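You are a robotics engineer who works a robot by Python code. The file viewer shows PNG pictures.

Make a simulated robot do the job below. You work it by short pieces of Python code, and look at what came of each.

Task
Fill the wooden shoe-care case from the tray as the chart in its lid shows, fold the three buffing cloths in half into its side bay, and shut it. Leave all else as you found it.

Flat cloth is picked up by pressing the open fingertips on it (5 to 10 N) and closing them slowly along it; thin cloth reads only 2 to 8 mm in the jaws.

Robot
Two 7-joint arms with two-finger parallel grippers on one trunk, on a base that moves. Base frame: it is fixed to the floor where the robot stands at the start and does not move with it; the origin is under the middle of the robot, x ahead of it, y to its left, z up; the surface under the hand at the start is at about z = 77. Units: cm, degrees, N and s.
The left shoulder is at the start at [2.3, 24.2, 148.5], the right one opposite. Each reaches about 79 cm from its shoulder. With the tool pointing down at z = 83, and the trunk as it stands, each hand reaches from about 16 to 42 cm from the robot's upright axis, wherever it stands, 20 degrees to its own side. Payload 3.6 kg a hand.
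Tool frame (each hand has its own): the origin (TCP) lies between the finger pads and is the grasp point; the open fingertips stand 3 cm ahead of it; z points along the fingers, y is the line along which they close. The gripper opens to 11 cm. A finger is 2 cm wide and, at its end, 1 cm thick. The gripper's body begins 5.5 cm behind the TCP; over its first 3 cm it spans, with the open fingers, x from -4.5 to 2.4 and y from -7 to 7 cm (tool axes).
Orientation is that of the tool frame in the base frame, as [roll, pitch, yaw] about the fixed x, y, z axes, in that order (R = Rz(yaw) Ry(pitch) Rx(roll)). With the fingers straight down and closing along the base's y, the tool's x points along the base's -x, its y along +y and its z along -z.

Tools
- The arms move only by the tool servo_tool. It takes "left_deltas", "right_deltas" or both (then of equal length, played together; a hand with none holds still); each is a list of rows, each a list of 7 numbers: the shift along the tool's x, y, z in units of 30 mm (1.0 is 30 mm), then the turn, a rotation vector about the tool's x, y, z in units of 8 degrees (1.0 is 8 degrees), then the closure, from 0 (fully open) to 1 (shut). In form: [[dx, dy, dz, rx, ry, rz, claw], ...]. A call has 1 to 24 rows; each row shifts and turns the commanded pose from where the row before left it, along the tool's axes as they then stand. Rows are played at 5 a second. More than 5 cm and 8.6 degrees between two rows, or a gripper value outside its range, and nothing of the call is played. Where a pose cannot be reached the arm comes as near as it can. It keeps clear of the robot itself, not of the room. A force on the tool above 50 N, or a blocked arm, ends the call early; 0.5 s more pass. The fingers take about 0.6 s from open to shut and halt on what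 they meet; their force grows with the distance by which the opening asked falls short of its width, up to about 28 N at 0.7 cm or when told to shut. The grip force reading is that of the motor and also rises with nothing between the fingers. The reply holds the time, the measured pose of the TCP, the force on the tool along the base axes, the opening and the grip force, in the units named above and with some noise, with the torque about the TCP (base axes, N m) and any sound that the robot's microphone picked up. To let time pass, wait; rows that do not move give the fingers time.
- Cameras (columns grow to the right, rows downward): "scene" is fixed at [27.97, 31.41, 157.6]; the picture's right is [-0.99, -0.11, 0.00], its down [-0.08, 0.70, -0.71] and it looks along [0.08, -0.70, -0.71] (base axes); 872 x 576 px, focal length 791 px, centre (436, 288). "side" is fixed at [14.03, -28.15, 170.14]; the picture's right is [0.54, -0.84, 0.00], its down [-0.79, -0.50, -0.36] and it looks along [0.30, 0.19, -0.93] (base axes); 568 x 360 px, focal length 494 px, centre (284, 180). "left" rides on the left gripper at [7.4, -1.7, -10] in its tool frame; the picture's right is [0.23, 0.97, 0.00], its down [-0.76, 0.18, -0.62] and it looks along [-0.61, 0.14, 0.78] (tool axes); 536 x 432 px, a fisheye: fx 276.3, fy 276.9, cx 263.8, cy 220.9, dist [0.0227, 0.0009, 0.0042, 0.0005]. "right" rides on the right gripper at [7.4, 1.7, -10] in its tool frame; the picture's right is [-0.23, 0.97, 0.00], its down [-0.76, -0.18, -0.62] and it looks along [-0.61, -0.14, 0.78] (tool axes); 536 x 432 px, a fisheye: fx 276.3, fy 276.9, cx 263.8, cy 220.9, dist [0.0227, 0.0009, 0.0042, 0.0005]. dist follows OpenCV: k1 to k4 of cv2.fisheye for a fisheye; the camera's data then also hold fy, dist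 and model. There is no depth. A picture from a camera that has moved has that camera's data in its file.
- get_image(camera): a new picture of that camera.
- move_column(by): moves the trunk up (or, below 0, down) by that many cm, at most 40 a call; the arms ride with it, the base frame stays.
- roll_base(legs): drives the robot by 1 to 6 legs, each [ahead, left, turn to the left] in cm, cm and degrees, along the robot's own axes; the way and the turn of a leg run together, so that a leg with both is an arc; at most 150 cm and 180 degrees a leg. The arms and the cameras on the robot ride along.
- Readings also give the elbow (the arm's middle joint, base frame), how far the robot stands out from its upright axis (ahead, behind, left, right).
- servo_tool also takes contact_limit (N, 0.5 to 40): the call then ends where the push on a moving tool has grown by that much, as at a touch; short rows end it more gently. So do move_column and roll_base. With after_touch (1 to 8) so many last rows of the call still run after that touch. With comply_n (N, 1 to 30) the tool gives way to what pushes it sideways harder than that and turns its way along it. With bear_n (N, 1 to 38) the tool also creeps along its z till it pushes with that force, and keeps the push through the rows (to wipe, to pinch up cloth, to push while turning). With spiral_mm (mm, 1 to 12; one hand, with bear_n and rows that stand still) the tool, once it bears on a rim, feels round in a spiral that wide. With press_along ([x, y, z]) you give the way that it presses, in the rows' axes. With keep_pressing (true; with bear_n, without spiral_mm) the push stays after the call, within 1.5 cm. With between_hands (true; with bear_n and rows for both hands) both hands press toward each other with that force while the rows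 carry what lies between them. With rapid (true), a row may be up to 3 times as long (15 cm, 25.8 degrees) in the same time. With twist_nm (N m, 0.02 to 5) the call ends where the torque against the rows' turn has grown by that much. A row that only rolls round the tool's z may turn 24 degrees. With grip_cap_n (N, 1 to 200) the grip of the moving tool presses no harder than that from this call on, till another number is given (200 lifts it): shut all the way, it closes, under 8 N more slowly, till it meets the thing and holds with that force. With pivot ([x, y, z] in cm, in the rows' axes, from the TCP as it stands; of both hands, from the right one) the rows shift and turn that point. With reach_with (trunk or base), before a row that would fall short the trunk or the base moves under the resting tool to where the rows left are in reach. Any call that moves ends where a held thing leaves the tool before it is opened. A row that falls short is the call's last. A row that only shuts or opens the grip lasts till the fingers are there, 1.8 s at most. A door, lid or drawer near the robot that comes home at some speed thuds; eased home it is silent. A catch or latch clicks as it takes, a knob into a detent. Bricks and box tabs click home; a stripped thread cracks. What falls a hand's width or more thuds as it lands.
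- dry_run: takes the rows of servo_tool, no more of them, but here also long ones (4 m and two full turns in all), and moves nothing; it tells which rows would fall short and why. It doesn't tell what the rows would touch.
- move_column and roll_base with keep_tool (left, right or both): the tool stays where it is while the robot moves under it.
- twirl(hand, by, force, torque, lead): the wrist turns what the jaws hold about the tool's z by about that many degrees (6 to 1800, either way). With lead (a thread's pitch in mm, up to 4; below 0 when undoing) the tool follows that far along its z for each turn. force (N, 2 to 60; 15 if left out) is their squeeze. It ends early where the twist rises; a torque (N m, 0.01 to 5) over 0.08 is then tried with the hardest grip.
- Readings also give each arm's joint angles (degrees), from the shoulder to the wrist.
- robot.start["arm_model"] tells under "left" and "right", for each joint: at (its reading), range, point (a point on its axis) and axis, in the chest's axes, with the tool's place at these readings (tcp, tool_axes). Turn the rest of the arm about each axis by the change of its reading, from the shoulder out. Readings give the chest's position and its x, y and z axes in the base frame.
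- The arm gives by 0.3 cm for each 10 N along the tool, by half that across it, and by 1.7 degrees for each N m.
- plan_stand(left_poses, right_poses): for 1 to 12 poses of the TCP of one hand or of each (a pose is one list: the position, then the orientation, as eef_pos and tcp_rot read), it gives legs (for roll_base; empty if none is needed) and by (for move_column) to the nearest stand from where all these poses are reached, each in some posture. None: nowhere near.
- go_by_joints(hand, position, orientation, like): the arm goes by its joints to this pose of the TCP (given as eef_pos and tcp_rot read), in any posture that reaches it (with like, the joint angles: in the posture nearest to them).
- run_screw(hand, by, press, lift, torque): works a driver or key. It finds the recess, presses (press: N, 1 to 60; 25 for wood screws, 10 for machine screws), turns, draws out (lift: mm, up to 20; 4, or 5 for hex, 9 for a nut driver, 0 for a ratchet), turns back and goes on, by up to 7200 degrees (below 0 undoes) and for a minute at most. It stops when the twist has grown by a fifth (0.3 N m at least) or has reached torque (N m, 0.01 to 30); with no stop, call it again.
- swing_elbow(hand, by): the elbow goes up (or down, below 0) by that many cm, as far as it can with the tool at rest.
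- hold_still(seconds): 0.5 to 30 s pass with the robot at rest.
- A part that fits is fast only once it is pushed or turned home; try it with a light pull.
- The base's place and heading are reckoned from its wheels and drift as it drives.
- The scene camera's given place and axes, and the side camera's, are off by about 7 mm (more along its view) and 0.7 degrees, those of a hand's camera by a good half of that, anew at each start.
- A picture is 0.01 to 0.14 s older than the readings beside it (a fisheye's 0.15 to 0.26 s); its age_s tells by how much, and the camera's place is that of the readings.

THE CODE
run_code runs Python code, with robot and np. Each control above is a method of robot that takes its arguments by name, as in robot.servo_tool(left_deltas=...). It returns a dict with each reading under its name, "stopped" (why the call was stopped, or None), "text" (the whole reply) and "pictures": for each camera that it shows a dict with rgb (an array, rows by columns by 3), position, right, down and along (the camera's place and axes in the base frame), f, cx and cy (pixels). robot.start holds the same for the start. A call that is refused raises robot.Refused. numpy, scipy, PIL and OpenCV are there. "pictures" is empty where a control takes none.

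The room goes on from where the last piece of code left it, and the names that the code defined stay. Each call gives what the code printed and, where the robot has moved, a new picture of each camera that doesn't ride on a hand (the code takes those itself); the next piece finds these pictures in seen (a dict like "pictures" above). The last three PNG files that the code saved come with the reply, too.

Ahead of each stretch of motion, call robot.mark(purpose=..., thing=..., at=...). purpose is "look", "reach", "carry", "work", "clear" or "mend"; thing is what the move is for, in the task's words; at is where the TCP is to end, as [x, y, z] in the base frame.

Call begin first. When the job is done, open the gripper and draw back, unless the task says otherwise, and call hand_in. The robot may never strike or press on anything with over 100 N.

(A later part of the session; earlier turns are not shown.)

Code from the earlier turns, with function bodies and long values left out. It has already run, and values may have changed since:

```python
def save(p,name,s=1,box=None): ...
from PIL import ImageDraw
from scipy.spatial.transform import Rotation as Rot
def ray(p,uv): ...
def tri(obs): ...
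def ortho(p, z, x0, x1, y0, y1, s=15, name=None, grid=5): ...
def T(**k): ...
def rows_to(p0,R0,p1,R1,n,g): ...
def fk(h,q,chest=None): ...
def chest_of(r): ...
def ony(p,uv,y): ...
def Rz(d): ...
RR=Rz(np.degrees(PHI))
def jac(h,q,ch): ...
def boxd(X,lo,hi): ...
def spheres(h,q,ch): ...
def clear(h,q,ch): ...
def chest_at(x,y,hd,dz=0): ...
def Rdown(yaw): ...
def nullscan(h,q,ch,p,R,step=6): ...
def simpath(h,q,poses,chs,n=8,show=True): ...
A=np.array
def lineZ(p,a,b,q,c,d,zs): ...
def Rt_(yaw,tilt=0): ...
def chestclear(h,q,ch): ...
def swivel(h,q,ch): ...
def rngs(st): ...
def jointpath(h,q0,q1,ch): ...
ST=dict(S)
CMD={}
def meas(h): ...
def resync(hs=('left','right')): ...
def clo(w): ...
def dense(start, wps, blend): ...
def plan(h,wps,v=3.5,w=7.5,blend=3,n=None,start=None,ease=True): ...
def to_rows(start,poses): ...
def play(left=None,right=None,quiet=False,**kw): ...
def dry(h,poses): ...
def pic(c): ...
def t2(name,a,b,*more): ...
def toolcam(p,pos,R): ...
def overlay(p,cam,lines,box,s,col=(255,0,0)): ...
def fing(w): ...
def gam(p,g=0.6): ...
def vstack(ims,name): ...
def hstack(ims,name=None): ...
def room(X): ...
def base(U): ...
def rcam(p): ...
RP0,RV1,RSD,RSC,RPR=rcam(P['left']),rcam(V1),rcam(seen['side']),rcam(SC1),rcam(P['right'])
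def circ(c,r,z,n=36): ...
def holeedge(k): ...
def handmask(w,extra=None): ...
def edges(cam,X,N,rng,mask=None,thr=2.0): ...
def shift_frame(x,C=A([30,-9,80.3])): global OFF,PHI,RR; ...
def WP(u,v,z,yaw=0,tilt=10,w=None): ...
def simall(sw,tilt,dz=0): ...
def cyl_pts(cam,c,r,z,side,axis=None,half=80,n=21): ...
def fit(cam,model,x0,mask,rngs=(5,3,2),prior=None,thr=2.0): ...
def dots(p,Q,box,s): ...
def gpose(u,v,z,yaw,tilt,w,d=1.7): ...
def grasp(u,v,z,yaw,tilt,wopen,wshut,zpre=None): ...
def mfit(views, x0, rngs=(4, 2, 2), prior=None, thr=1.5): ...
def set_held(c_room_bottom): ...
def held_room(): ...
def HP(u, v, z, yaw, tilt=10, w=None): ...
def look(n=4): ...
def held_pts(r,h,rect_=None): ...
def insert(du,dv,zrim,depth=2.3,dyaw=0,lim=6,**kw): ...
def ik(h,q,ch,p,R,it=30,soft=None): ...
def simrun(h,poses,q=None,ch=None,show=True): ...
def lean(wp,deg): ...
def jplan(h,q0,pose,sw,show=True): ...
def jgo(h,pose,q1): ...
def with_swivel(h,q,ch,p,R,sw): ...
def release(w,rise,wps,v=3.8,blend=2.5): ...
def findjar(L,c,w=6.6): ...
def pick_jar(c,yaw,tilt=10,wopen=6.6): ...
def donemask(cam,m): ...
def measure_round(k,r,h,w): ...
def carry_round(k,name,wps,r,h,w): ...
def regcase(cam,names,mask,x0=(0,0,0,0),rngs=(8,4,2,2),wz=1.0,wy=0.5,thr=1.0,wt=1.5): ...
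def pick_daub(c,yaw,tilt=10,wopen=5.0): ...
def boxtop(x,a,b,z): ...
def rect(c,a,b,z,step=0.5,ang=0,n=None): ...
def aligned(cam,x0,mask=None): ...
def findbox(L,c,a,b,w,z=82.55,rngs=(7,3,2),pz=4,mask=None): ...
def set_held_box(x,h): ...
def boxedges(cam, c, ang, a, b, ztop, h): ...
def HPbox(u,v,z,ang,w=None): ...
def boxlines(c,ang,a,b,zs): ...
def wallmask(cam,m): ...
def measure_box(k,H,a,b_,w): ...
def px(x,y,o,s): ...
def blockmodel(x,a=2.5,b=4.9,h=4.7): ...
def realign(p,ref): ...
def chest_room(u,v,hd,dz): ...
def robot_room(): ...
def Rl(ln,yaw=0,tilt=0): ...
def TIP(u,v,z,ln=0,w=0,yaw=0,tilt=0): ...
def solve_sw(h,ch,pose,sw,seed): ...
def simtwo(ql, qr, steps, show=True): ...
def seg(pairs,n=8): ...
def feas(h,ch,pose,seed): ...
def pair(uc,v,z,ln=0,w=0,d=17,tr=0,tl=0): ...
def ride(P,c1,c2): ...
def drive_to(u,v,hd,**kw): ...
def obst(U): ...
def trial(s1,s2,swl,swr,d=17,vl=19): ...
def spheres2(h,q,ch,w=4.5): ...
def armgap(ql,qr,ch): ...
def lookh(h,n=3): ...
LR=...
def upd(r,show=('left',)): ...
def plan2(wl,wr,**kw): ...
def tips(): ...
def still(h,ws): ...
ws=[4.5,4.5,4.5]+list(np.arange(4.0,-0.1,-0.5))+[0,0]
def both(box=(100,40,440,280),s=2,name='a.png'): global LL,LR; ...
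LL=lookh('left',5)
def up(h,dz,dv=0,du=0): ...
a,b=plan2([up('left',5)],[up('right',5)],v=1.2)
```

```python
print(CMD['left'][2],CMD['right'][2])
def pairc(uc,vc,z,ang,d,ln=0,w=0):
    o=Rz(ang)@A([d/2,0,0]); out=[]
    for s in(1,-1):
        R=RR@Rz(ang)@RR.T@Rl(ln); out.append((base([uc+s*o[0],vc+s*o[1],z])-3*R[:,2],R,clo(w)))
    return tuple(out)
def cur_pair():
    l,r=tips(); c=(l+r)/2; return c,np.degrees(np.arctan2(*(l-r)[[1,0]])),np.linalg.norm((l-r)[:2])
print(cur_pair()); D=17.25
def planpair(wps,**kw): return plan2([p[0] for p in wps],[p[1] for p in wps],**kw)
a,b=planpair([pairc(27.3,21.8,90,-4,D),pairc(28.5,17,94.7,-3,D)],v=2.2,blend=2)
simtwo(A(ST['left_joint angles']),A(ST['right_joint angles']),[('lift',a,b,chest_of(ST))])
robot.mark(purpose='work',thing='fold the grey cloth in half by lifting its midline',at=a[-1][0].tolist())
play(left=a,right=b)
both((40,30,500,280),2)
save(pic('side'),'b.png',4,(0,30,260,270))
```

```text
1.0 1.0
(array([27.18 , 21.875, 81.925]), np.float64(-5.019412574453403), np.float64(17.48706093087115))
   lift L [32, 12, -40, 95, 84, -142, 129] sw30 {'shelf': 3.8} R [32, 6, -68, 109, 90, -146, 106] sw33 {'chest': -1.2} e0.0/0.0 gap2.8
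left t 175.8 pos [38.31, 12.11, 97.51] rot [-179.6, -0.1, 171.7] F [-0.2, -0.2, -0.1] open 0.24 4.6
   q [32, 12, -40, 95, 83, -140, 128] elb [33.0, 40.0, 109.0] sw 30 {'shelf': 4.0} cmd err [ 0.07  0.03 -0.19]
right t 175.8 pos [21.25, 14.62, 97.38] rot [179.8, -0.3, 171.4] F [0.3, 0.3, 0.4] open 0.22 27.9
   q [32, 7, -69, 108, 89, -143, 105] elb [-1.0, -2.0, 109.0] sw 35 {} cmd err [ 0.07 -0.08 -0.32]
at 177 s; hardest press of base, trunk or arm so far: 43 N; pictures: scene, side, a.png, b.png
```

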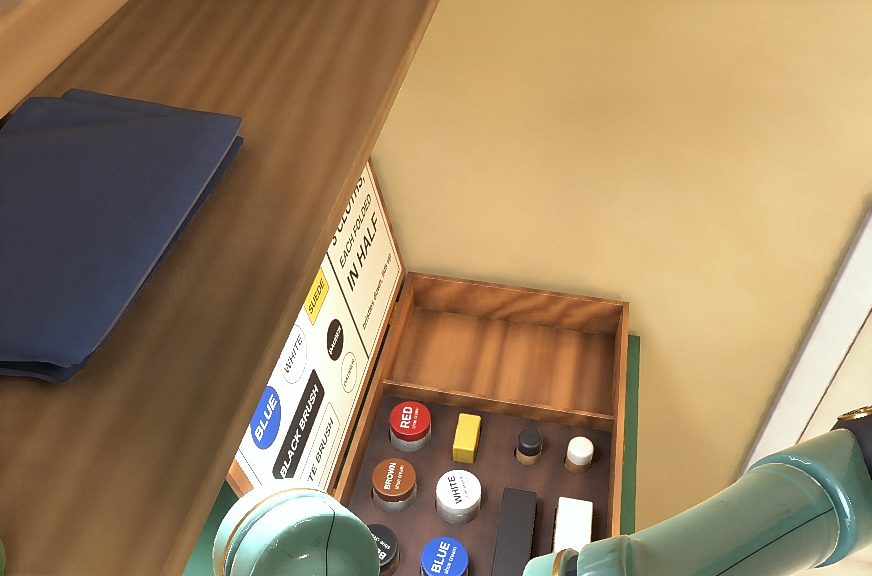

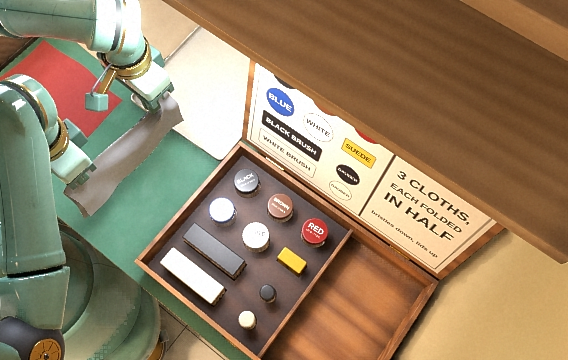

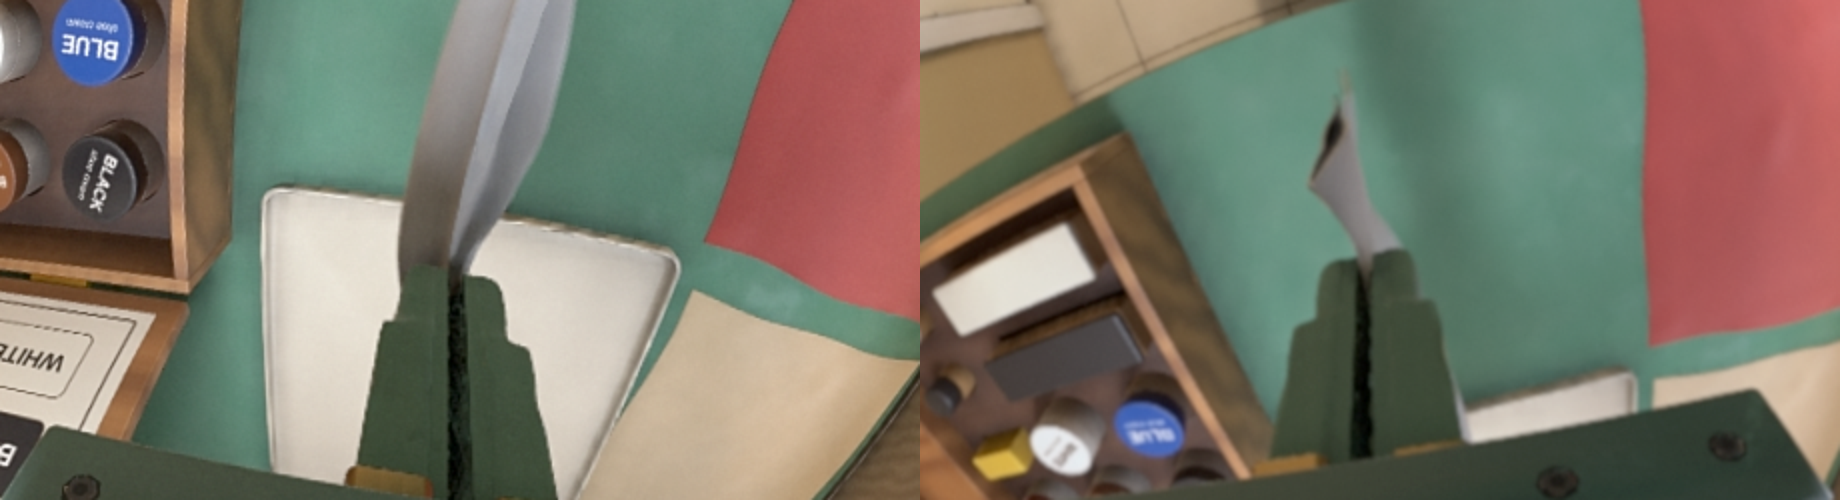

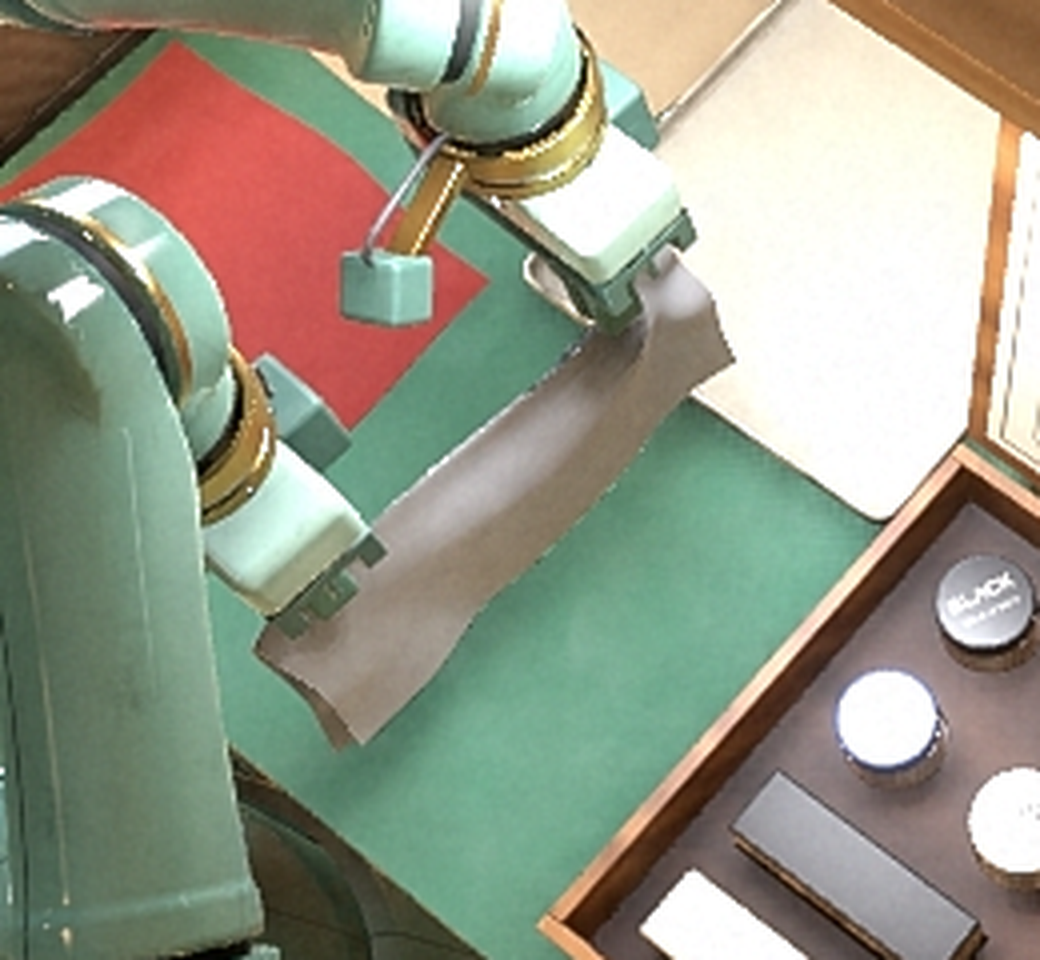

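```python
SDn=realign(pic('side'),RSD)
print('near bottom corner',tri([(SDn,px(340,750,(0,30),4)),(LR,px(1345-920,72,(40,30),2))]))
def onv(p,uv,v):
    d=ray(p,uv); return p['position']+d*(v-p['position'][1])/d[1]
print([onv(SDn,px(*q_,(0,30),4),v_).round(1) for q_,v_ in [((360,742),17.5),((735,358),16.3),((480,610),17),((258,650),17.3)]])
c1=chest_of(ST); s1=A(robot_room()); s2=A([-3,8,-54,s1[3]]); P1_=(CMD['left'],CMD['right'])
c1m=chest_room(*s1); chs=[chest_room(*(s1*(1-s)+s2*s)) for s in np.linspace(0,1,7)[1:]]; RD=[ride(P1_,c1m,c) for c in chs]
print([room(r[0]).round(1) for r in RD[-1]])
_=simtwo(A(ST['left_joint angles']),A(ST['right_joint angles']),[('drive',[r[0] for r in RD],[r[1] for r in RD],chs),('over',*seg([RD[-1],pairc(29.5,-26,95,0,D,20),pairc(29.5,-37,90.5,0,D,25)],10),chs[-1]),('lay',*seg([pairc(29.5,-37,90.5,0,D,25),pairc(29.5,-26.5,79.5,0,D,20)]),chs[-1])])
```

```text
near bottom corner (array([15.12, 17.82, 83.6 ]), array([0.05, 0.05]))
[array([16. , 17.5, 83.3]), array([40.9, 16.3, 84.5]), array([23.9, 17. , 84.6]), array([16.3, 17.3, 95.5])]
[array([ 30.6, -19.7,  97.7]), array([ 14.9, -12.7,  97.7])]
   drive L [34, 14, -42, 96, 85, -140, 129] sw33 {'shelf': 3.8} R [37, 7, -73, 108, 90, -139, 106] sw40 {'chest': 2.0} e0.0/0.0 gap2.8
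   over L [45, 2, -35, 53, 50, -76, 100] sw27 {'lid': 3.5, 'wallR': 1.6} R [52, 8, -76, 74, 59, -107, 44] sw59 {'wallR': 1.6} e0.0/0.0 gap2.3
   lay L [31, 10, -36, 58, 47, -68, 96] sw31 {'lid': 1.4, 'wallR': 2.8, 'case': 0.2} R [42, -2, -84, 60, 49, -92, 46] sw54 {'wallR': 2.8, 'case': 0.2} e0.0/0.0 gap2.8
at 177 s; hardest press of base, trunk or arm so far: 43 N; pictures: none, as the robot has not moved
```

```python
robot.mark(purpose='carry',thing='folded grey cloth',at=base([38,-37,93]).tolist())
r=drive_to(-3,8,-54)
upd(r,show=('left','right')); print(cur_pair())
both((0,0,536,290),2)
```

```text
base [ -2.6   7.9 -54.5 -13.2] t 179.7
left t 179.7 pos [28.17, -23.29, 97.54] rot [-179.6, -0.1, 150.2] F [-0.5, 0.1, -0.1] open 0.24 4.2
   q [32, 12, -40, 95, 83, -140, 128] elb [33.0, 4.0, 109.0] sw 30 {'shelf': 5.0} cmd err [0. 0. 0.]
right t 179.7 pos [13.17, -14.73, 97.44] rot [179.8, -0.2, 150.0] F [0.2, 0.3, 0.0] open 0.22 27.9
   q [32, 7, -69, 108, 89, -143, 105] elb [-14.0, -22.0, 109.0] sw 35 {} cmd err [0. 0. 0.]
(array([ 22.725, -16.145,  94.49 ]), np.float64(-24.087096069135224), np.float64(17.274125158745377))
at 181 s; hardest press of base, trunk or arm so far: 43 N; pictures: scene, side
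```

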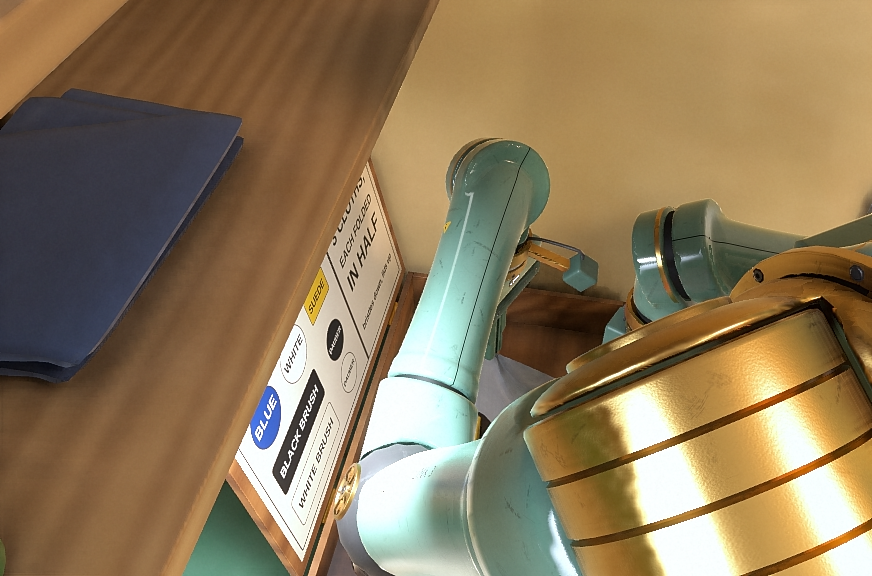

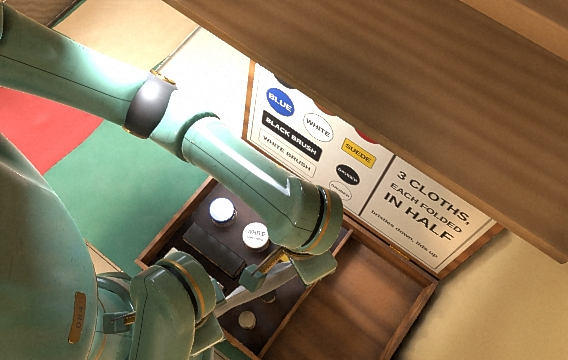

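```python
def casedraw(cam,z,s=14,x0=8,x1=48,y0=-44,y1=8):
    im=ortho(gam(cam,0.65),z,x0,x1,y0,y1,s,grid=0); d=ImageDraw.Draw(im); f=lambda u,v:((y1-v)*s,(x1-u)*s)
    for L in [[(16,3.3),(43.45,3.3),(43.45,-38.8),(16,-38.8),(16,3.3)],[(15.15,4.1),(44.3,4.1),(44.3,-39.6),(15.15,-39.6),(15.15,4.1)]]: d.line([f(*p) for p in L],fill=(0,255,255))
    return im
hstack([casedraw(LL,85),casedraw(LR,85)],'a.png')
```

```text
at 181 s; hardest press of base, trunk or arm so far: 43 N; pictures: a.png
```

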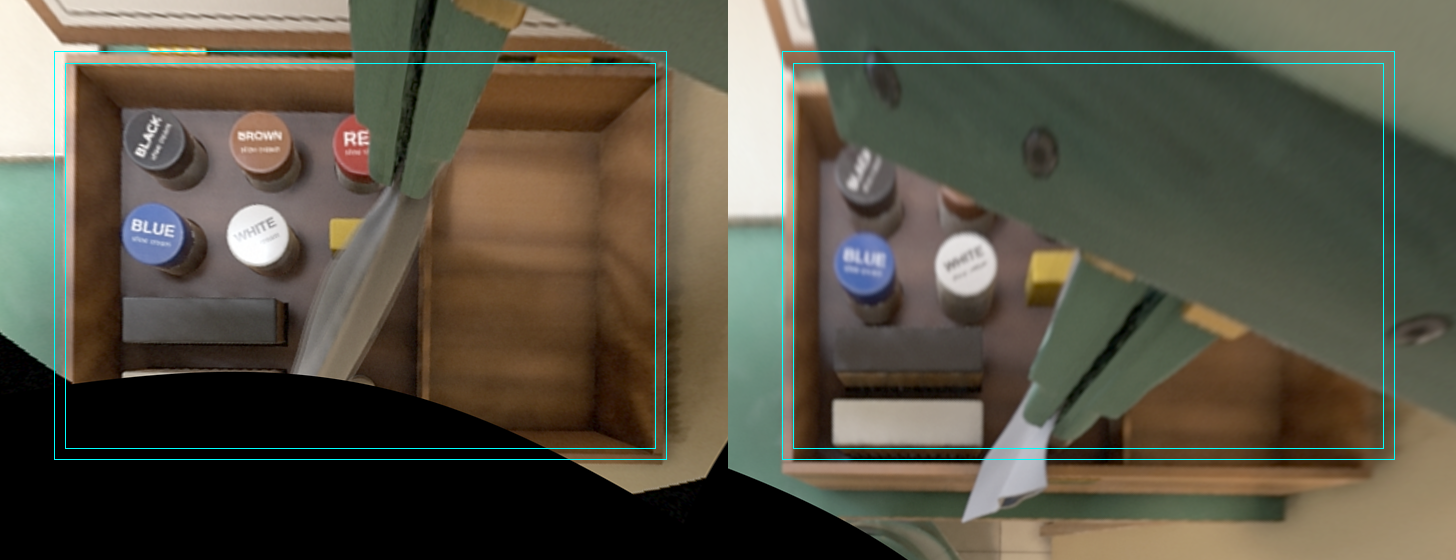

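```python
c,an,dd=cur_pair(); D=17.25
wps=[pairc(26,-19,96.2,-13,D,6),pairc(29.15,-26,96.0,-2.5,D,15),pairc(29.15,-32,94.0,-2.5,D,21)]
a,b=planpair(wps,v=2.2,w=5,blend=2.5)
ql,qr,o=simtwo(A(ST['left_joint angles']),A(ST['right_joint angles']),[('over',a,b,chest_of(ST))])
print(np.ptp([np.linalg.norm((p[0]+3*p[1][:,2])-(q_[0]+3*q_[1][:,2])) for p,q_ in zip(a,b)]))
def rigid(wps,**kw):
    # plan the left hand, and keep the right hand fixed to it
    a=plan('left',[p[0] for p in wps],**kw); p0,R0,_=CMD['left']; p1,R1,_=CMD['right']
    t0=R0.T@(p1-p0); Q0=R0.T@R1; pe,Re,_=wps[-1][0]; t1=Re.T@(wps[-1][1][0]-pe); Q1=Re.T@wps[-1][1][1]; n=len(a); b=[]
    for i,(p,R,g) in enumerate(a):
        s=(i+1)/n; Q=Q0@Rot.from_rotvec(Rot.from_matrix(Q0.T@Q1).as_rotvec()*s).as_matrix(); b.append((p+R@(t0*(1-s)+t1*s),R@Q,g))
    return a,b
a,b=rigid(wps,v=2.2,w=5,blend=2.5)
ql,qr,o=simtwo(A(ST['left_joint angles']),A(ST['right_joint angles']),[('over',a,b,chest_of(ST))])
if o[0][0]['shelf']>2 and o[0][1]['wallR']>2:
    robot.mark(purpose='carry',thing='folded grey cloth',at=a[-1][0].tolist())
    play(left=a,right=b); both((0,0,536,290),2); save(pic('side'),'b.png',4,(220,170,460,360))
```

```text
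over L [40, 7, -32, 71, 57, -95, 109] sw26 {'shelf': 2.6} R [48, 8, -71, 84, 68, -124, 56] sw52 {'chest': 2.9} e0.0/0.0 gap2.4
0.49265124532924887
   over L [40, 7, -32, 71, 57, -95, 109] sw26 {'shelf': 2.6} R [48, 7, -70, 84, 68, -124, 56] sw51 {'chest': 2.9} e0.0/0.0 gap2.8
left t 184.1 pos [34.15, -35.65, 96.73] rot [-158.9, 0.3, 171.8] F [-1.6, 0.1, 0.1] open 0.24 4.3
   q [39, 7, -32, 71, 56, -95, 109] elb [33.0, -0.0, 112.0] sw 26 {'shelf': 3.9, 'lid': 4.4, 'wallR': 5.3} cmd err [-0.01 -0.05 -0.07]
right t 184.1 pos [17.09, -33.24, 96.73] rot [-159.1, 0.2, 171.8] F [1.5, 0.6, 0.3] open 0.22 27.9
   q [48, 8, -70, 85, 68, -124, 56] elb [-11.0, -28.0, 114.0] sw 51 {'wallR': 5.7} cmd err [ 0.   -0.11 -0.07]
at 184 s; hardest press of base, trunk or arm so far: 43 N; pictures: scene, side, b.png
```

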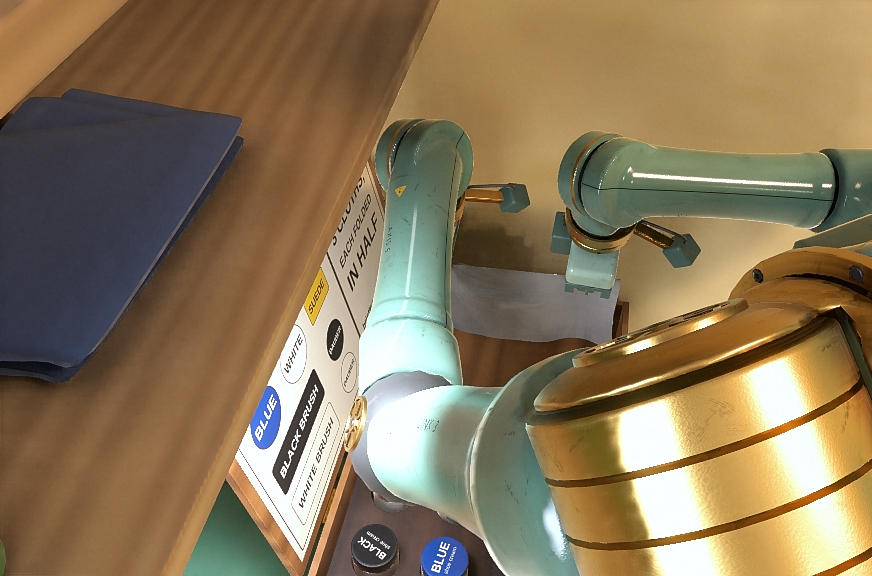

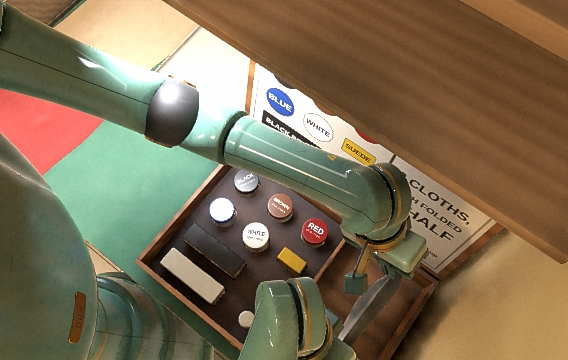

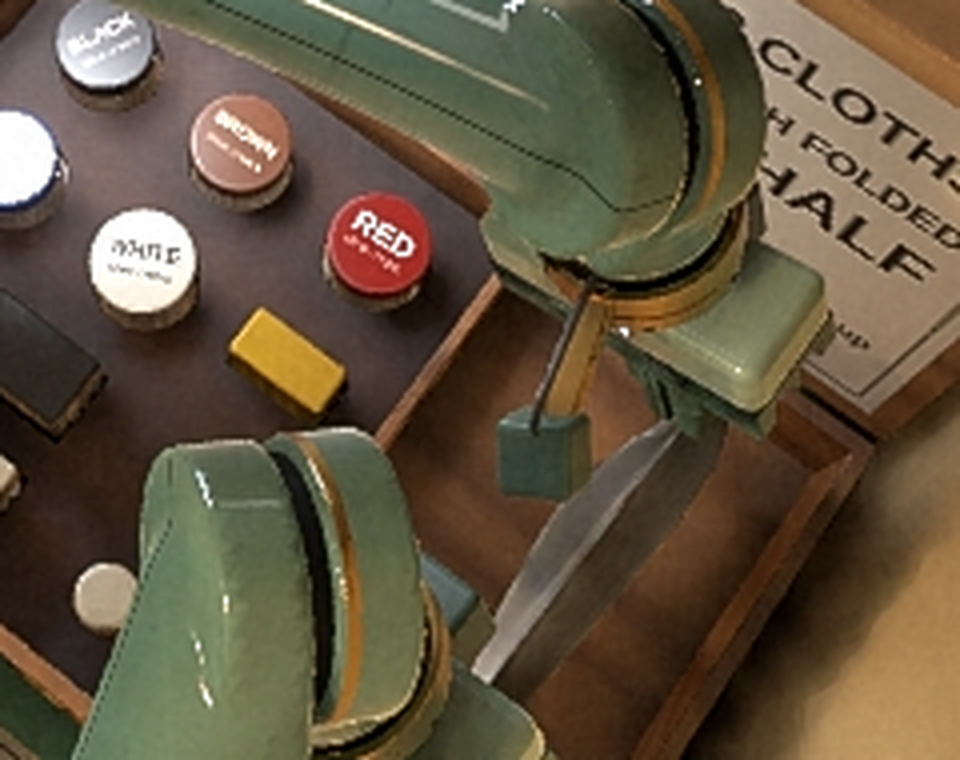

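```python
hstack([overlay(gam(LL,0.6),LL,[],(60,0,500,290),2),overlay(gam(LR,0.6),LR,[],(60,0,500,290),2)],'a.png')
hstack([casedraw(LL,85,12,8,48,-44,-14),casedraw(LR,85,12,8,48,-44,-14),casedraw(LL,78,12,8,48,-44,-14),casedraw(LR,78,12,8,48,-44,-14)],'b.png')
```

```text
at 184 s; hardest press of base, trunk or arm so far: 43 N; pictures: a.png, b.png
```

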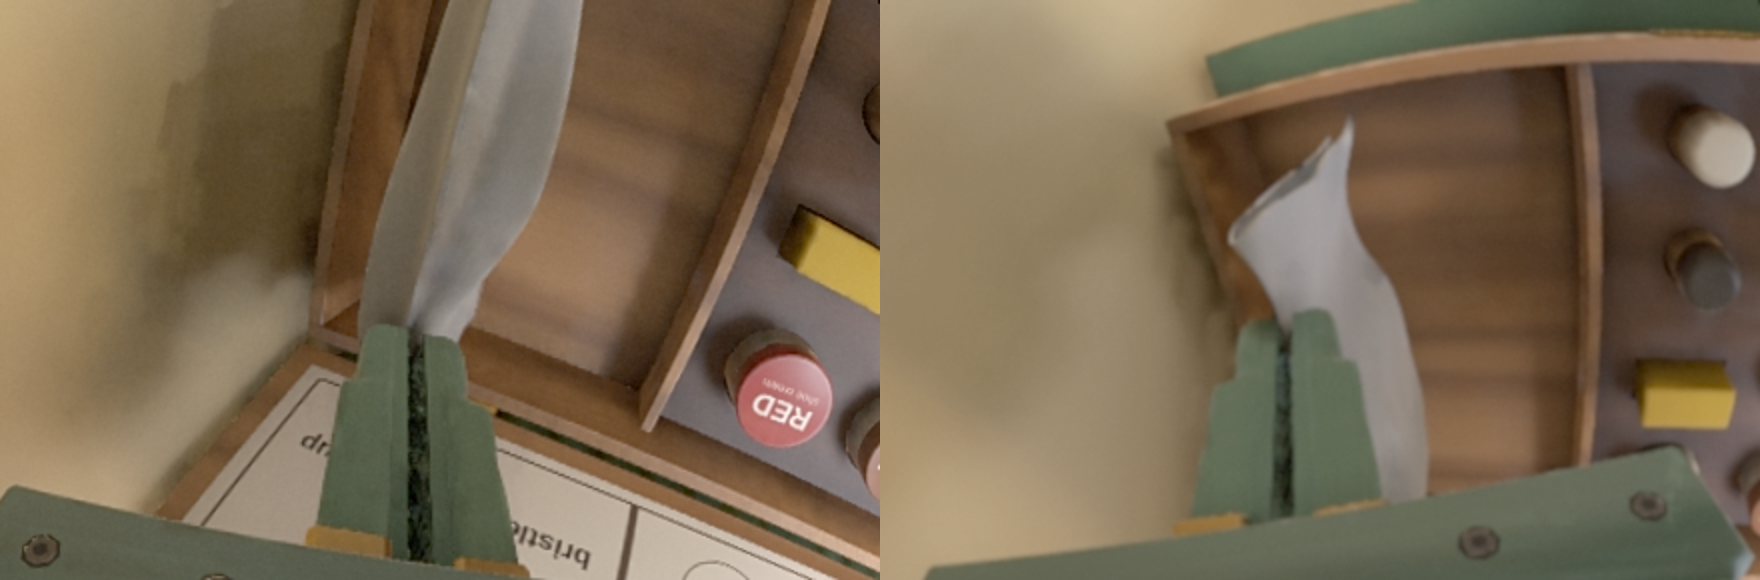

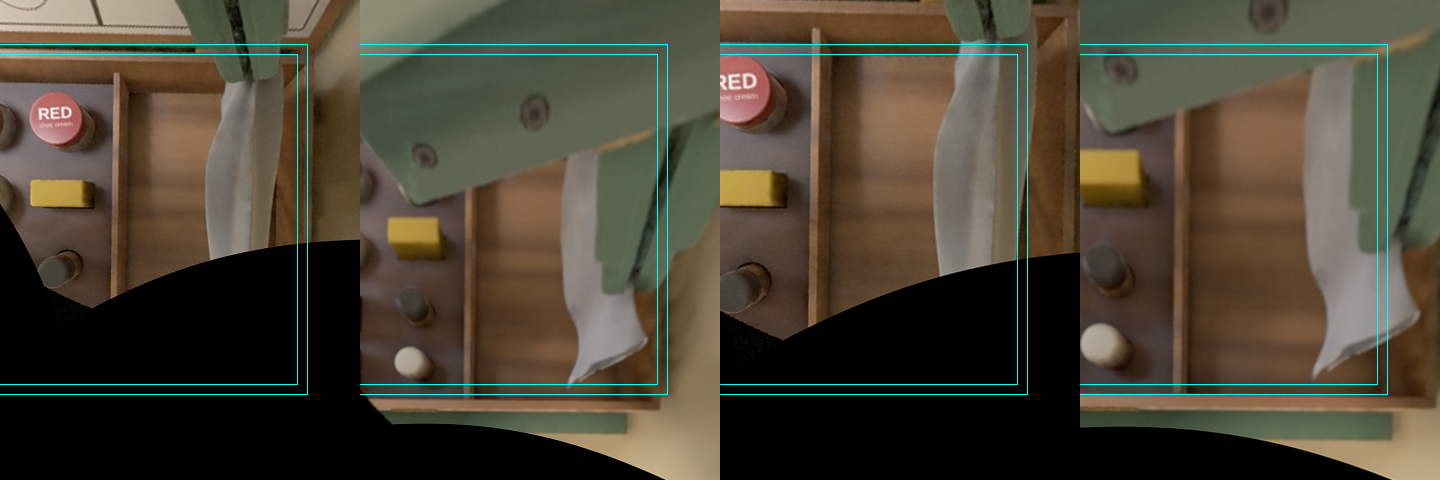

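```python
D=17.05
wps=[pairc(29.15,-36,91.5,-1.8,D,24),pairc(29.15,-37.9,89.0,-1.5,D,25),pairc(29.15,-31.8,85.0,-1.5,D,20),pairc(29.15,-28.2,81.3,-1.5,D,16),pairc(29.15,-27.1,79.0,-1.5,D,15)]
a,b=rigid(wps,v=1.3,w=4,blend=1.2)
ql,qr,o=simtwo(A(ST['left_joint angles']),A(ST['right_joint angles']),[('lay',a,b,chest_of(ST))]); print(len(a))
if o[0][0]['shelf']>2 and o[0][1]['wallR']>0.5 and max(o[0][2])<0.2:
    robot.mark(purpose='work',thing='lay the folded grey cloth flat in the side bay',at=a[-1][0].tolist())
    play(left=a,right=b,contact_limit=8); print(tips()); both((60,0,500,290),2)
```

```text
lay L [36, 5, -38, 48, 48, -71, 95] sw31 {'shelf': 3.9, 'lid': 1.7, 'wallR': 0.9, 'case': 0.4} R [41, 0, -80, 59, 51, -90, 40] sw52 {'wallR': 1.4, 'case': 0.4} e0.0/0.0 gap2.7
19
left t 193.7 pos [34.53, -30.95, 81.85] rot [-165.0, -0.1, 172.7] F [-0.6, -0.3, 0.2] open 0.24 3.8
   q [35, 4, -36, 48, 47, -71, 94] elb [31.0, 1.0, 110.0] sw 28 {'shelf': 5.5, 'lid': 1.6, 'case': 0.4} cmd err [ 0.01 -0.09 -0.05]
right t 193.7 pos [17.55, -28.84, 81.85] rot [-165.2, 0.0, 172.6] F [1.4, 0.2, 0.1] open 0.22 27.9
   q [41, 0, -79, 58, 51, -89, 40] elb [-9.0, -23.0, 111.0] sw 52 {'case': 0.4} cmd err [-0.05 -0.13 -0.05]
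[array([ 37.69, -27.42,  78.95]), array([ 20.59, -27.  ,  78.95])]
at 194 s; hardest press of base, trunk or arm so far: 43 N; pictures: scene, side, a.png
```

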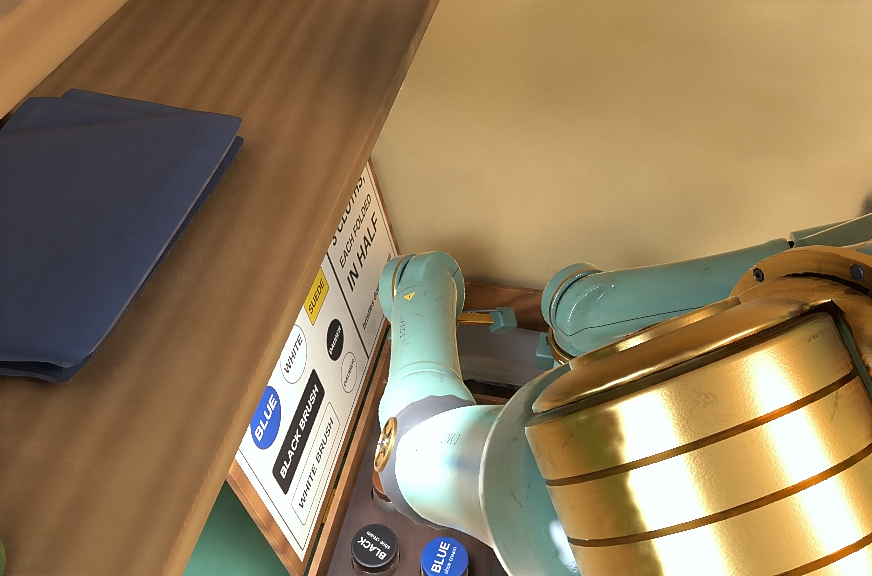

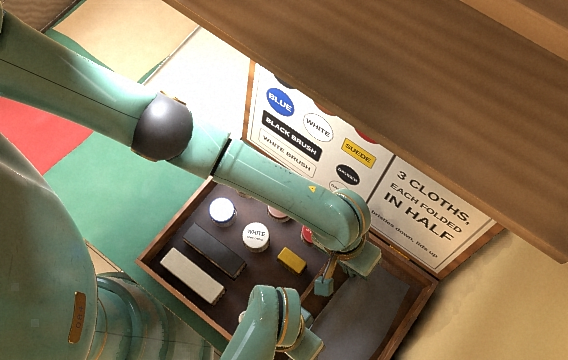

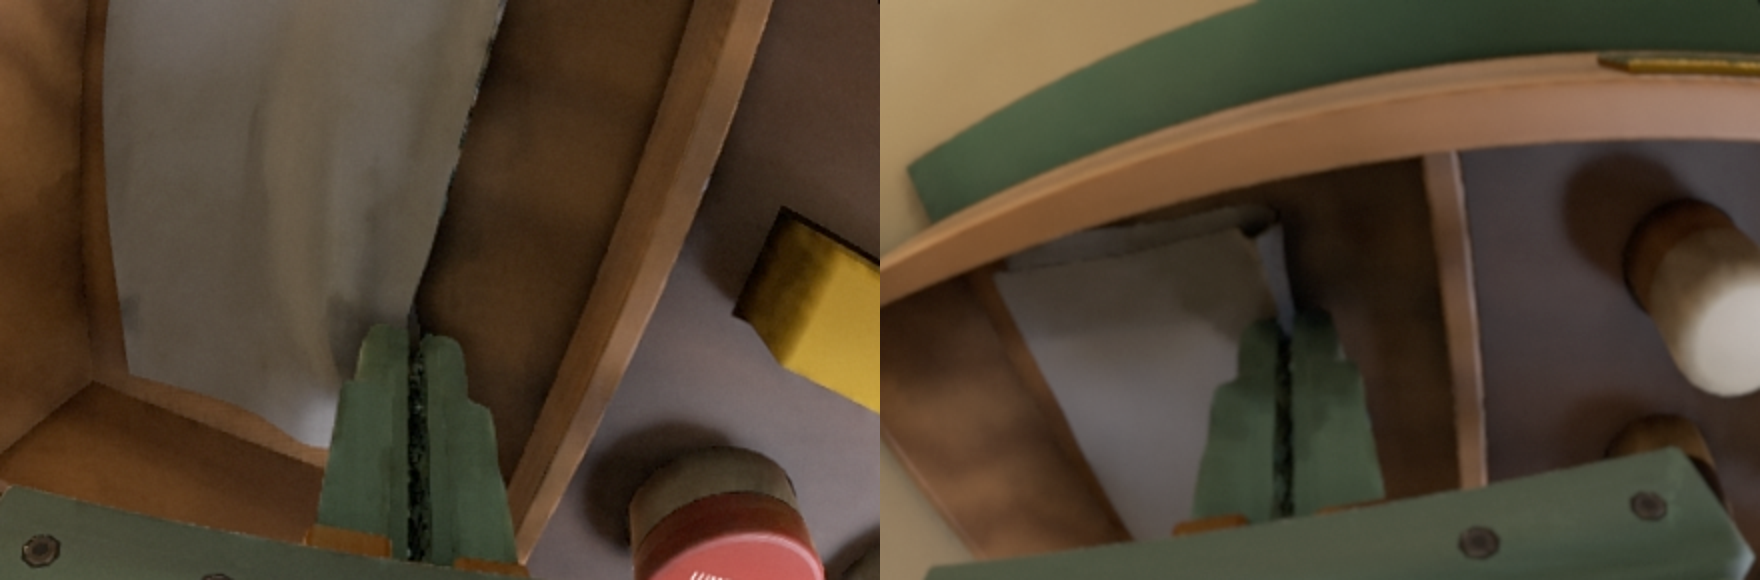

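```python
def release2(w,rise,wl,wr,**kw):
    out=[]
    firsts={h:[(CMD[h][0],CMD[h][1],clo(w))]*3 for h in('left','right')}
    W_={h:[(CMD[h][0]-CMD[h][1][:,2]*2+[0,0,1],CMD[h][1],clo(w)),(CMD[h][0]-CMD[h][1][:,2]*2+[0,0,rise],CMD[h][1],clo(w))]+x for h,x in(('left',wl),('right',wr))}
    n=max(len(plan(h,W_[h],start=firsts[h][0],**kw)) for h in W_)
    return [firsts[h]+plan(h,W_[h],start=firsts[h][0],n=n,**kw) for h in('left','right')]
a,b=release2(1.5,7,[TIP(31,-17,90.5,0,4.5,-18)],[TIP(15,-16,90.5,0,4.5,-18)],v=2.2,blend=2.5)
ql,qr,o=simtwo(A(ST['left_joint angles']),A(ST['right_joint angles']),[('out',a,b,chest_of(ST))]); print(len(a))
s1=A(robot_room()); s2=A([-4,30,-33,s1[3]]); c1m=chest_room(*s1); chs=[chest_room(*(s1*(1-s)+s2*s)) for s in np.linspace(0,1,7)[1:]]; RD=[ride((a[-1],b[-1]),c1m,c) for c in chs]
print([room(r[0]).round(1) for r in RD[-1]]); _=simtwo(ql,qr,[('drive',[r[0] for r in RD],[r[1] for r in RD],chs)])
if o[0][0]['shelf']>2 and o[0][1]['wallR']>2 and max(o[0][2])<0.2 and o[0][3]>1:
    robot.mark(purpose='clear',thing='grey cloth in the bay',at=a[-1][0].tolist())
    play(left=a,right=b); LL,LR=lookh('left'),lookh('right')
    hstack([casedraw(LL,78.3,20,12,46,-42,-18),casedraw(LR,78.3,20,12,46,-42,-18)],'a.png')
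```

```text
out L [23, 11, -35, 96, 71, -135, 123] sw24 {'lid': 1.7, 'case': 0.4} R [32, 10, -69, 102, 78, -128, 82] sw38 {'case': 0.4} e0.0/0.0 gap1.5
14
[array([36.4, 19.1, 93.5]), array([21.2, 14.2, 93.5])]
   drive L [23, 12, -34, 97, 72, -135, 124] sw24 {} R [33, 9, -69, 102, 78, -129, 83] sw37 {} e0.0/0.0 gap1.5
left t 198.2 pos [28.89, -20.71, 93.49] rot [180.0, 0.0, 156.3] F [-0.2, -0.2, 0.1] open 4.58 0.1
   q [24, 12, -36, 96, 72, -134, 124] elb [32.0, 8.0, 107.0] sw 26 {} cmd err [ 0.08 -0.02 -0.01]
right t 198.2 pos [12.97, -18.26, 93.48] rot [179.9, 0.0, 156.2] F [0.3, 0.2, 0.3] open 4.33 0.1
   q [32, 10, -68, 102, 78, -129, 82] elb [-15.0, -23.0, 109.0] sw 37 {} cmd err [-0.02 -0.16 -0.02]
at 198 s; hardest press of base, trunk or arm so far: 43 N; pictures: scene, side, a.png
```

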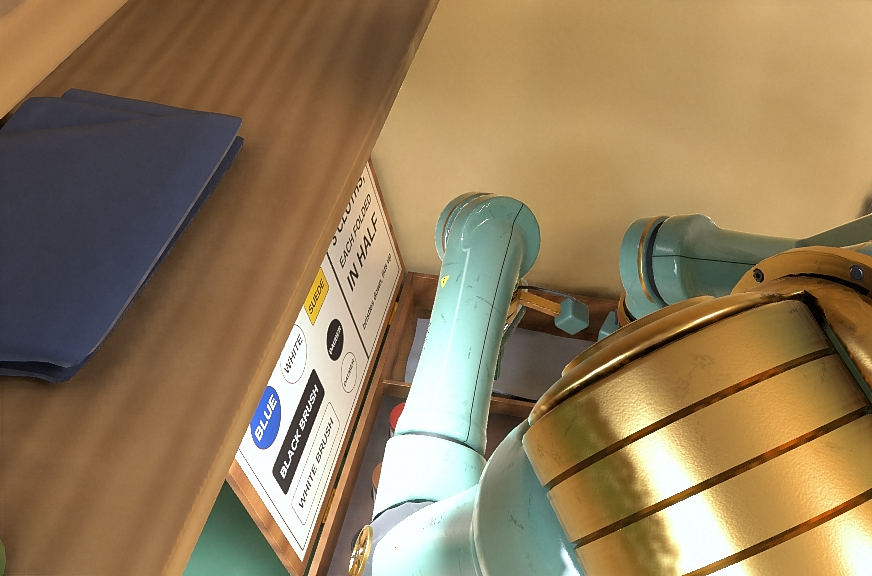

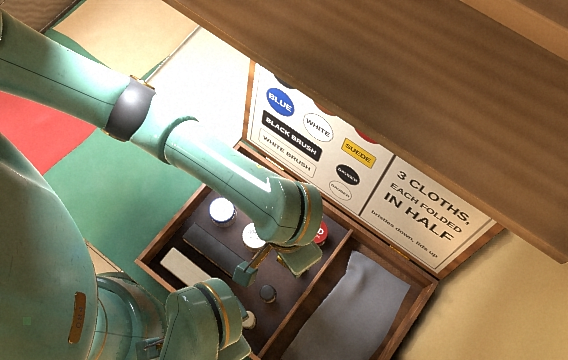

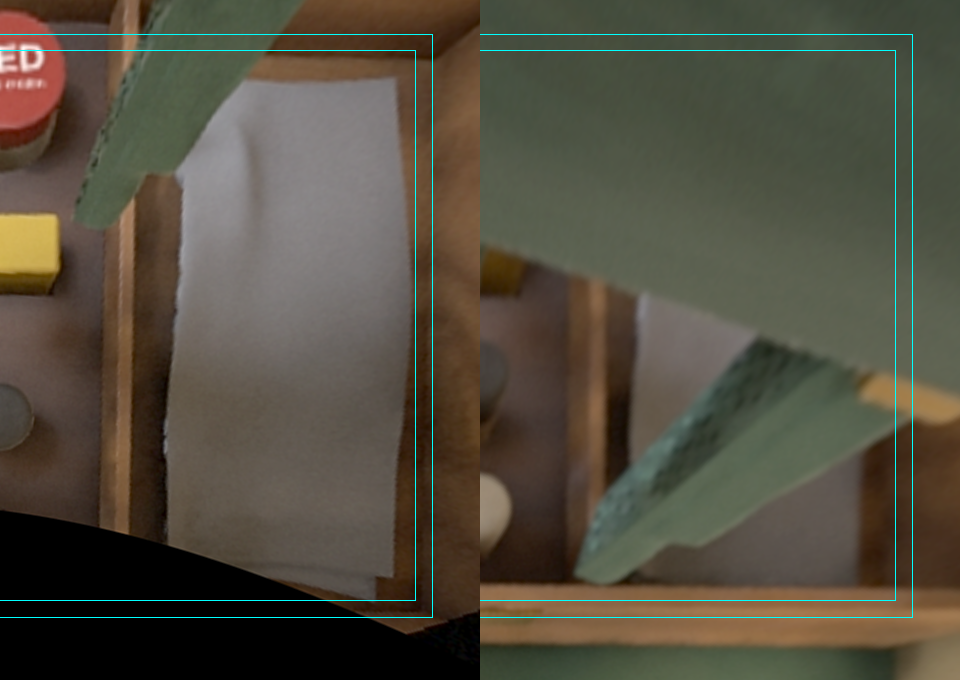

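```python
robot.mark(purpose='reach',thing='red buffing cloth',at=base([27,36.5,80.2]).tolist())
drive_to(-4,30,-33)
LL,LR=lookh('left'),lookh('right')
hstack([ortho(LL,77.4,10,70,0,64,11),ortho(LR,77.4,10,70,0,64,11)],'a.png')
ch=chest_of(ST)
wl=[TIP(27,37,82,0,11,-90),TIP(27,37,78.3,0,11,-90)]; wr=[TIP(19,-3,90,0,4.5,0)]
a,b=plan2(wl,wr,v=3,blend=2)
a2=plan('left',[TIP(27,12.3,77.2,0,11,-90)],start=a[-1],v=2); a3=plan('left',[TIP(27,12.3,82,0,11,-90),TIP(35.8,21.5,83,0,4.5,0)],start=a2[-1])
_=simtwo(A(ST['left_joint angles']),A(ST['right_joint angles']),[('reach',a,b,ch),('slide',a2,[b[-1]]*len(a2),ch),('next',a3,[b[-1]]*len(a3),ch)])
```

```text
base [ -3.8  30.4 -32.8 -13.2] t 200.6
   reach L [3, 42, -54, 109, 51, -88, 24] sw59 {} R [31, 30, -55, 103, 80, -117, 60] sw52 {} e0.0/0.0 gap0.7
   slide L [27, 2, -59, 66, 50, -95, 23] sw30 {'case': 2.7, 'chest': 3.7} R [31, 30, -55, 103, 80, -117, 60] sw52 {} e0.0/0.0 gap3.5
   next L [13, 6, -26, 88, 50, -117, 98] sw13 {'case': 3.8, 'chest': 3.9} R [31, 30, -55, 103, 80, -117, 60] sw52 {} e0.0/0.0 gap3.5
at 201 s; hardest press of base, trunk or arm so far: 43 N; pictures: scene, side, a.png
```

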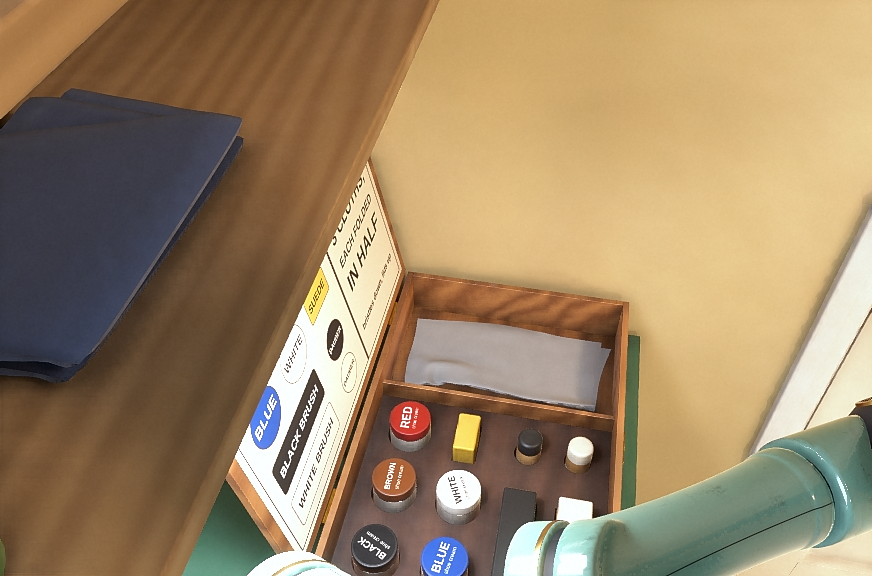

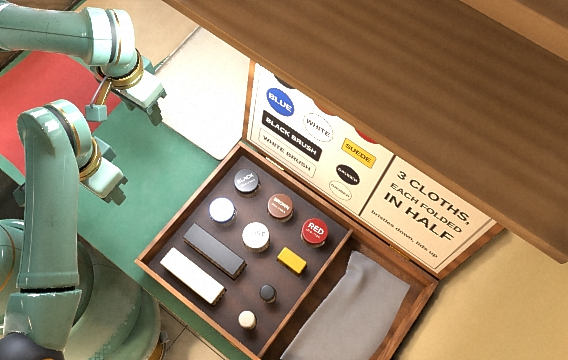

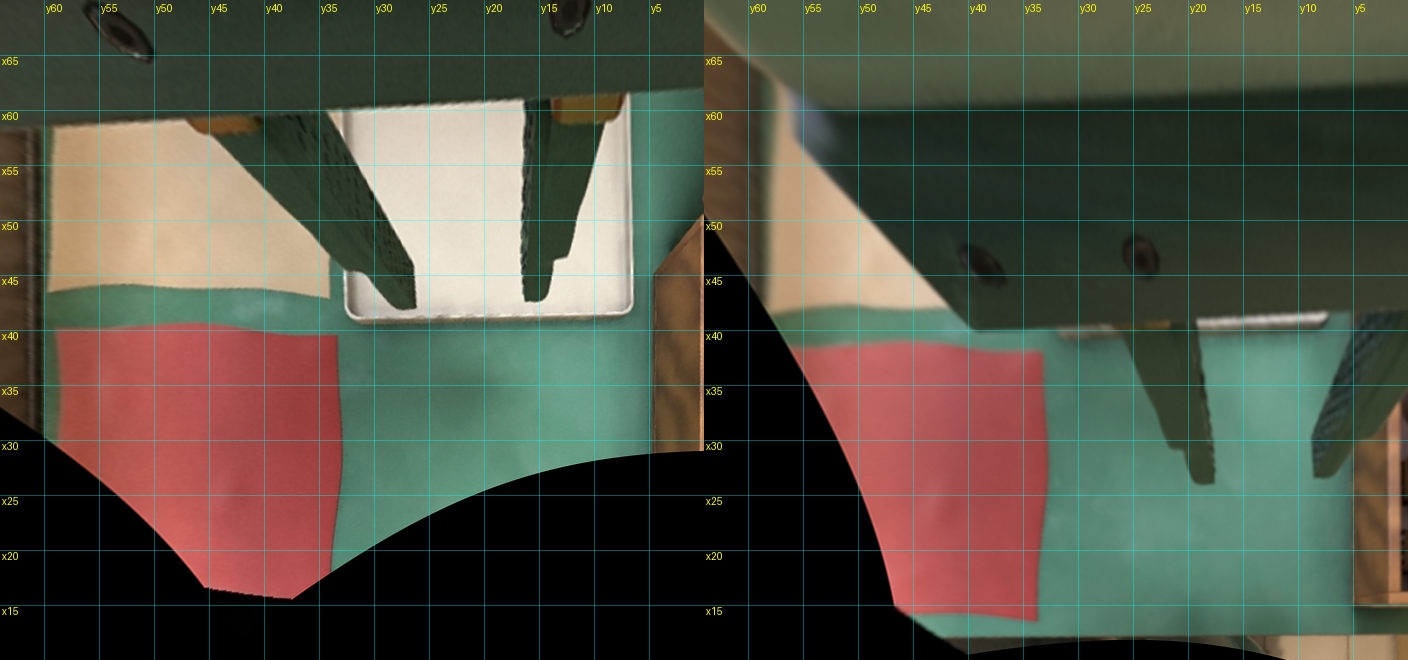

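```python
wl=[TIP(35,28,88,0,6,-20),TIP(27.3,36.5,81,0,11,-90),TIP(27.3,36.5,77.9,0,11,-90)]; wr=[TIP(19,3,90,0,4.5,0),TIP(19,-3,90,0,4.5,0)]
a=plan('left',wl,v=3,blend=2); b=plan('right',wr,v=3.5); b=b+[b[-1]]*(len(a)-len(b))
ql,qr,o=simtwo(A(ST['left_joint angles']),A(ST['right_joint angles']),[('reach',a,b,ch)])
if o[0][3]>1.2:
    robot.mark(purpose='reach',thing='red buffing cloth',at=a[-1][0].tolist())
    play(left=a,right=b,quiet=True); resync()
    pl=[CMD['left']]*5+plan('left',[(CMD['left'][0]+RR@A([-0.3,-6,0]),CMD['left'][1],0)],v=1.5)
    robot.mark(purpose='work',thing='slide the red cloth within reach of both hands',at=base([26.8,12,80.2]).tolist())
    play(left=pl,bear_n=5); print(tips())
    LL=lookh('left'); hstack([overlay(LL,LL,[],(0,0,536,290),1),ortho(LL,77.4,10,46,10,60,14)],'a.png')
```

```text
reach L [3, 41, -53, 107, 51, -89, 22] sw57 {} R [31, 31, -55, 103, 80, -117, 60] sw52 {} e0.0/0.0 gap1.2
at 201 s; hardest press of base, trunk or arm so far: 43 N; pictures: none, as the robot has not moved
```

```python
print(armgap(A(ST['left_joint angles']),A(ST['right_joint angles']),ch))
wl=[TIP(37,27,89,0,6,-8),TIP(27.3,36.5,81,0,11,-90),TIP(27.3,36.5,77.9,0,11,-90)]; wr=[TIP(18,5,90,0,4.5,0),TIP(19,-3,90,0,4.5,0)]
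a=plan('left',wl,v=3,blend=2); b=plan('right',wr,v=3.5); b=b+[b[-1]]*(len(a)-len(b))
ql,qr,o=simtwo(A(ST['left_joint angles']),A(ST['right_joint angles']),[('reach',a,b,ch)])
if o[0][3]>1.1:
    robot.mark(purpose='reach',thing='red buffing cloth',at=a[-1][0].tolist())
    play(left=a,right=b,quiet=True); resync()
    pl=[CMD['left']]*5+plan('left',[(CMD['left'][0]+RR@A([-0.3,-6,0]),CMD['left'][1],0)],v=1.5)
    robot.mark(purpose='work',thing='slide the red cloth within reach of both hands',at=base([26.8,12,80.2]).tolist())
    play(left=pl,bear_n=5); print(tips())
    LL=lookh('left'); hstack([overlay(LL,LL,[],(0,0,536,290),1),ortho(LL,77.4,10,46,10,60,14)],'a.png')
```

```text
1.5931682384056458
   reach L [3, 41, -53, 107, 51, -89, 22] sw57 {} R [31, 31, -55, 103, 80, -117, 60] sw52 {} e0.0/0.0 gap1.7
left t 206.8 pos [29.61, 26.89, 80.1] rot [179.8, -0.3, 84.3] F [0.2, 2.6, 3.5] open 10.98 0.0
   q [9, 31, -55, 100, 51, -94, 24] elb [29.0, 54.0, 108.0] sw 44 {'cabinet': 4.5} cmd err [ 0.02 -0.02 -0.79]
[array([27.06, 30.44, 77.1 ]), array([19.01, -3.11, 90.01])]
at 207 s; hardest press of base, trunk or arm so far: 43 N; pictures: scene, side, a.png
```

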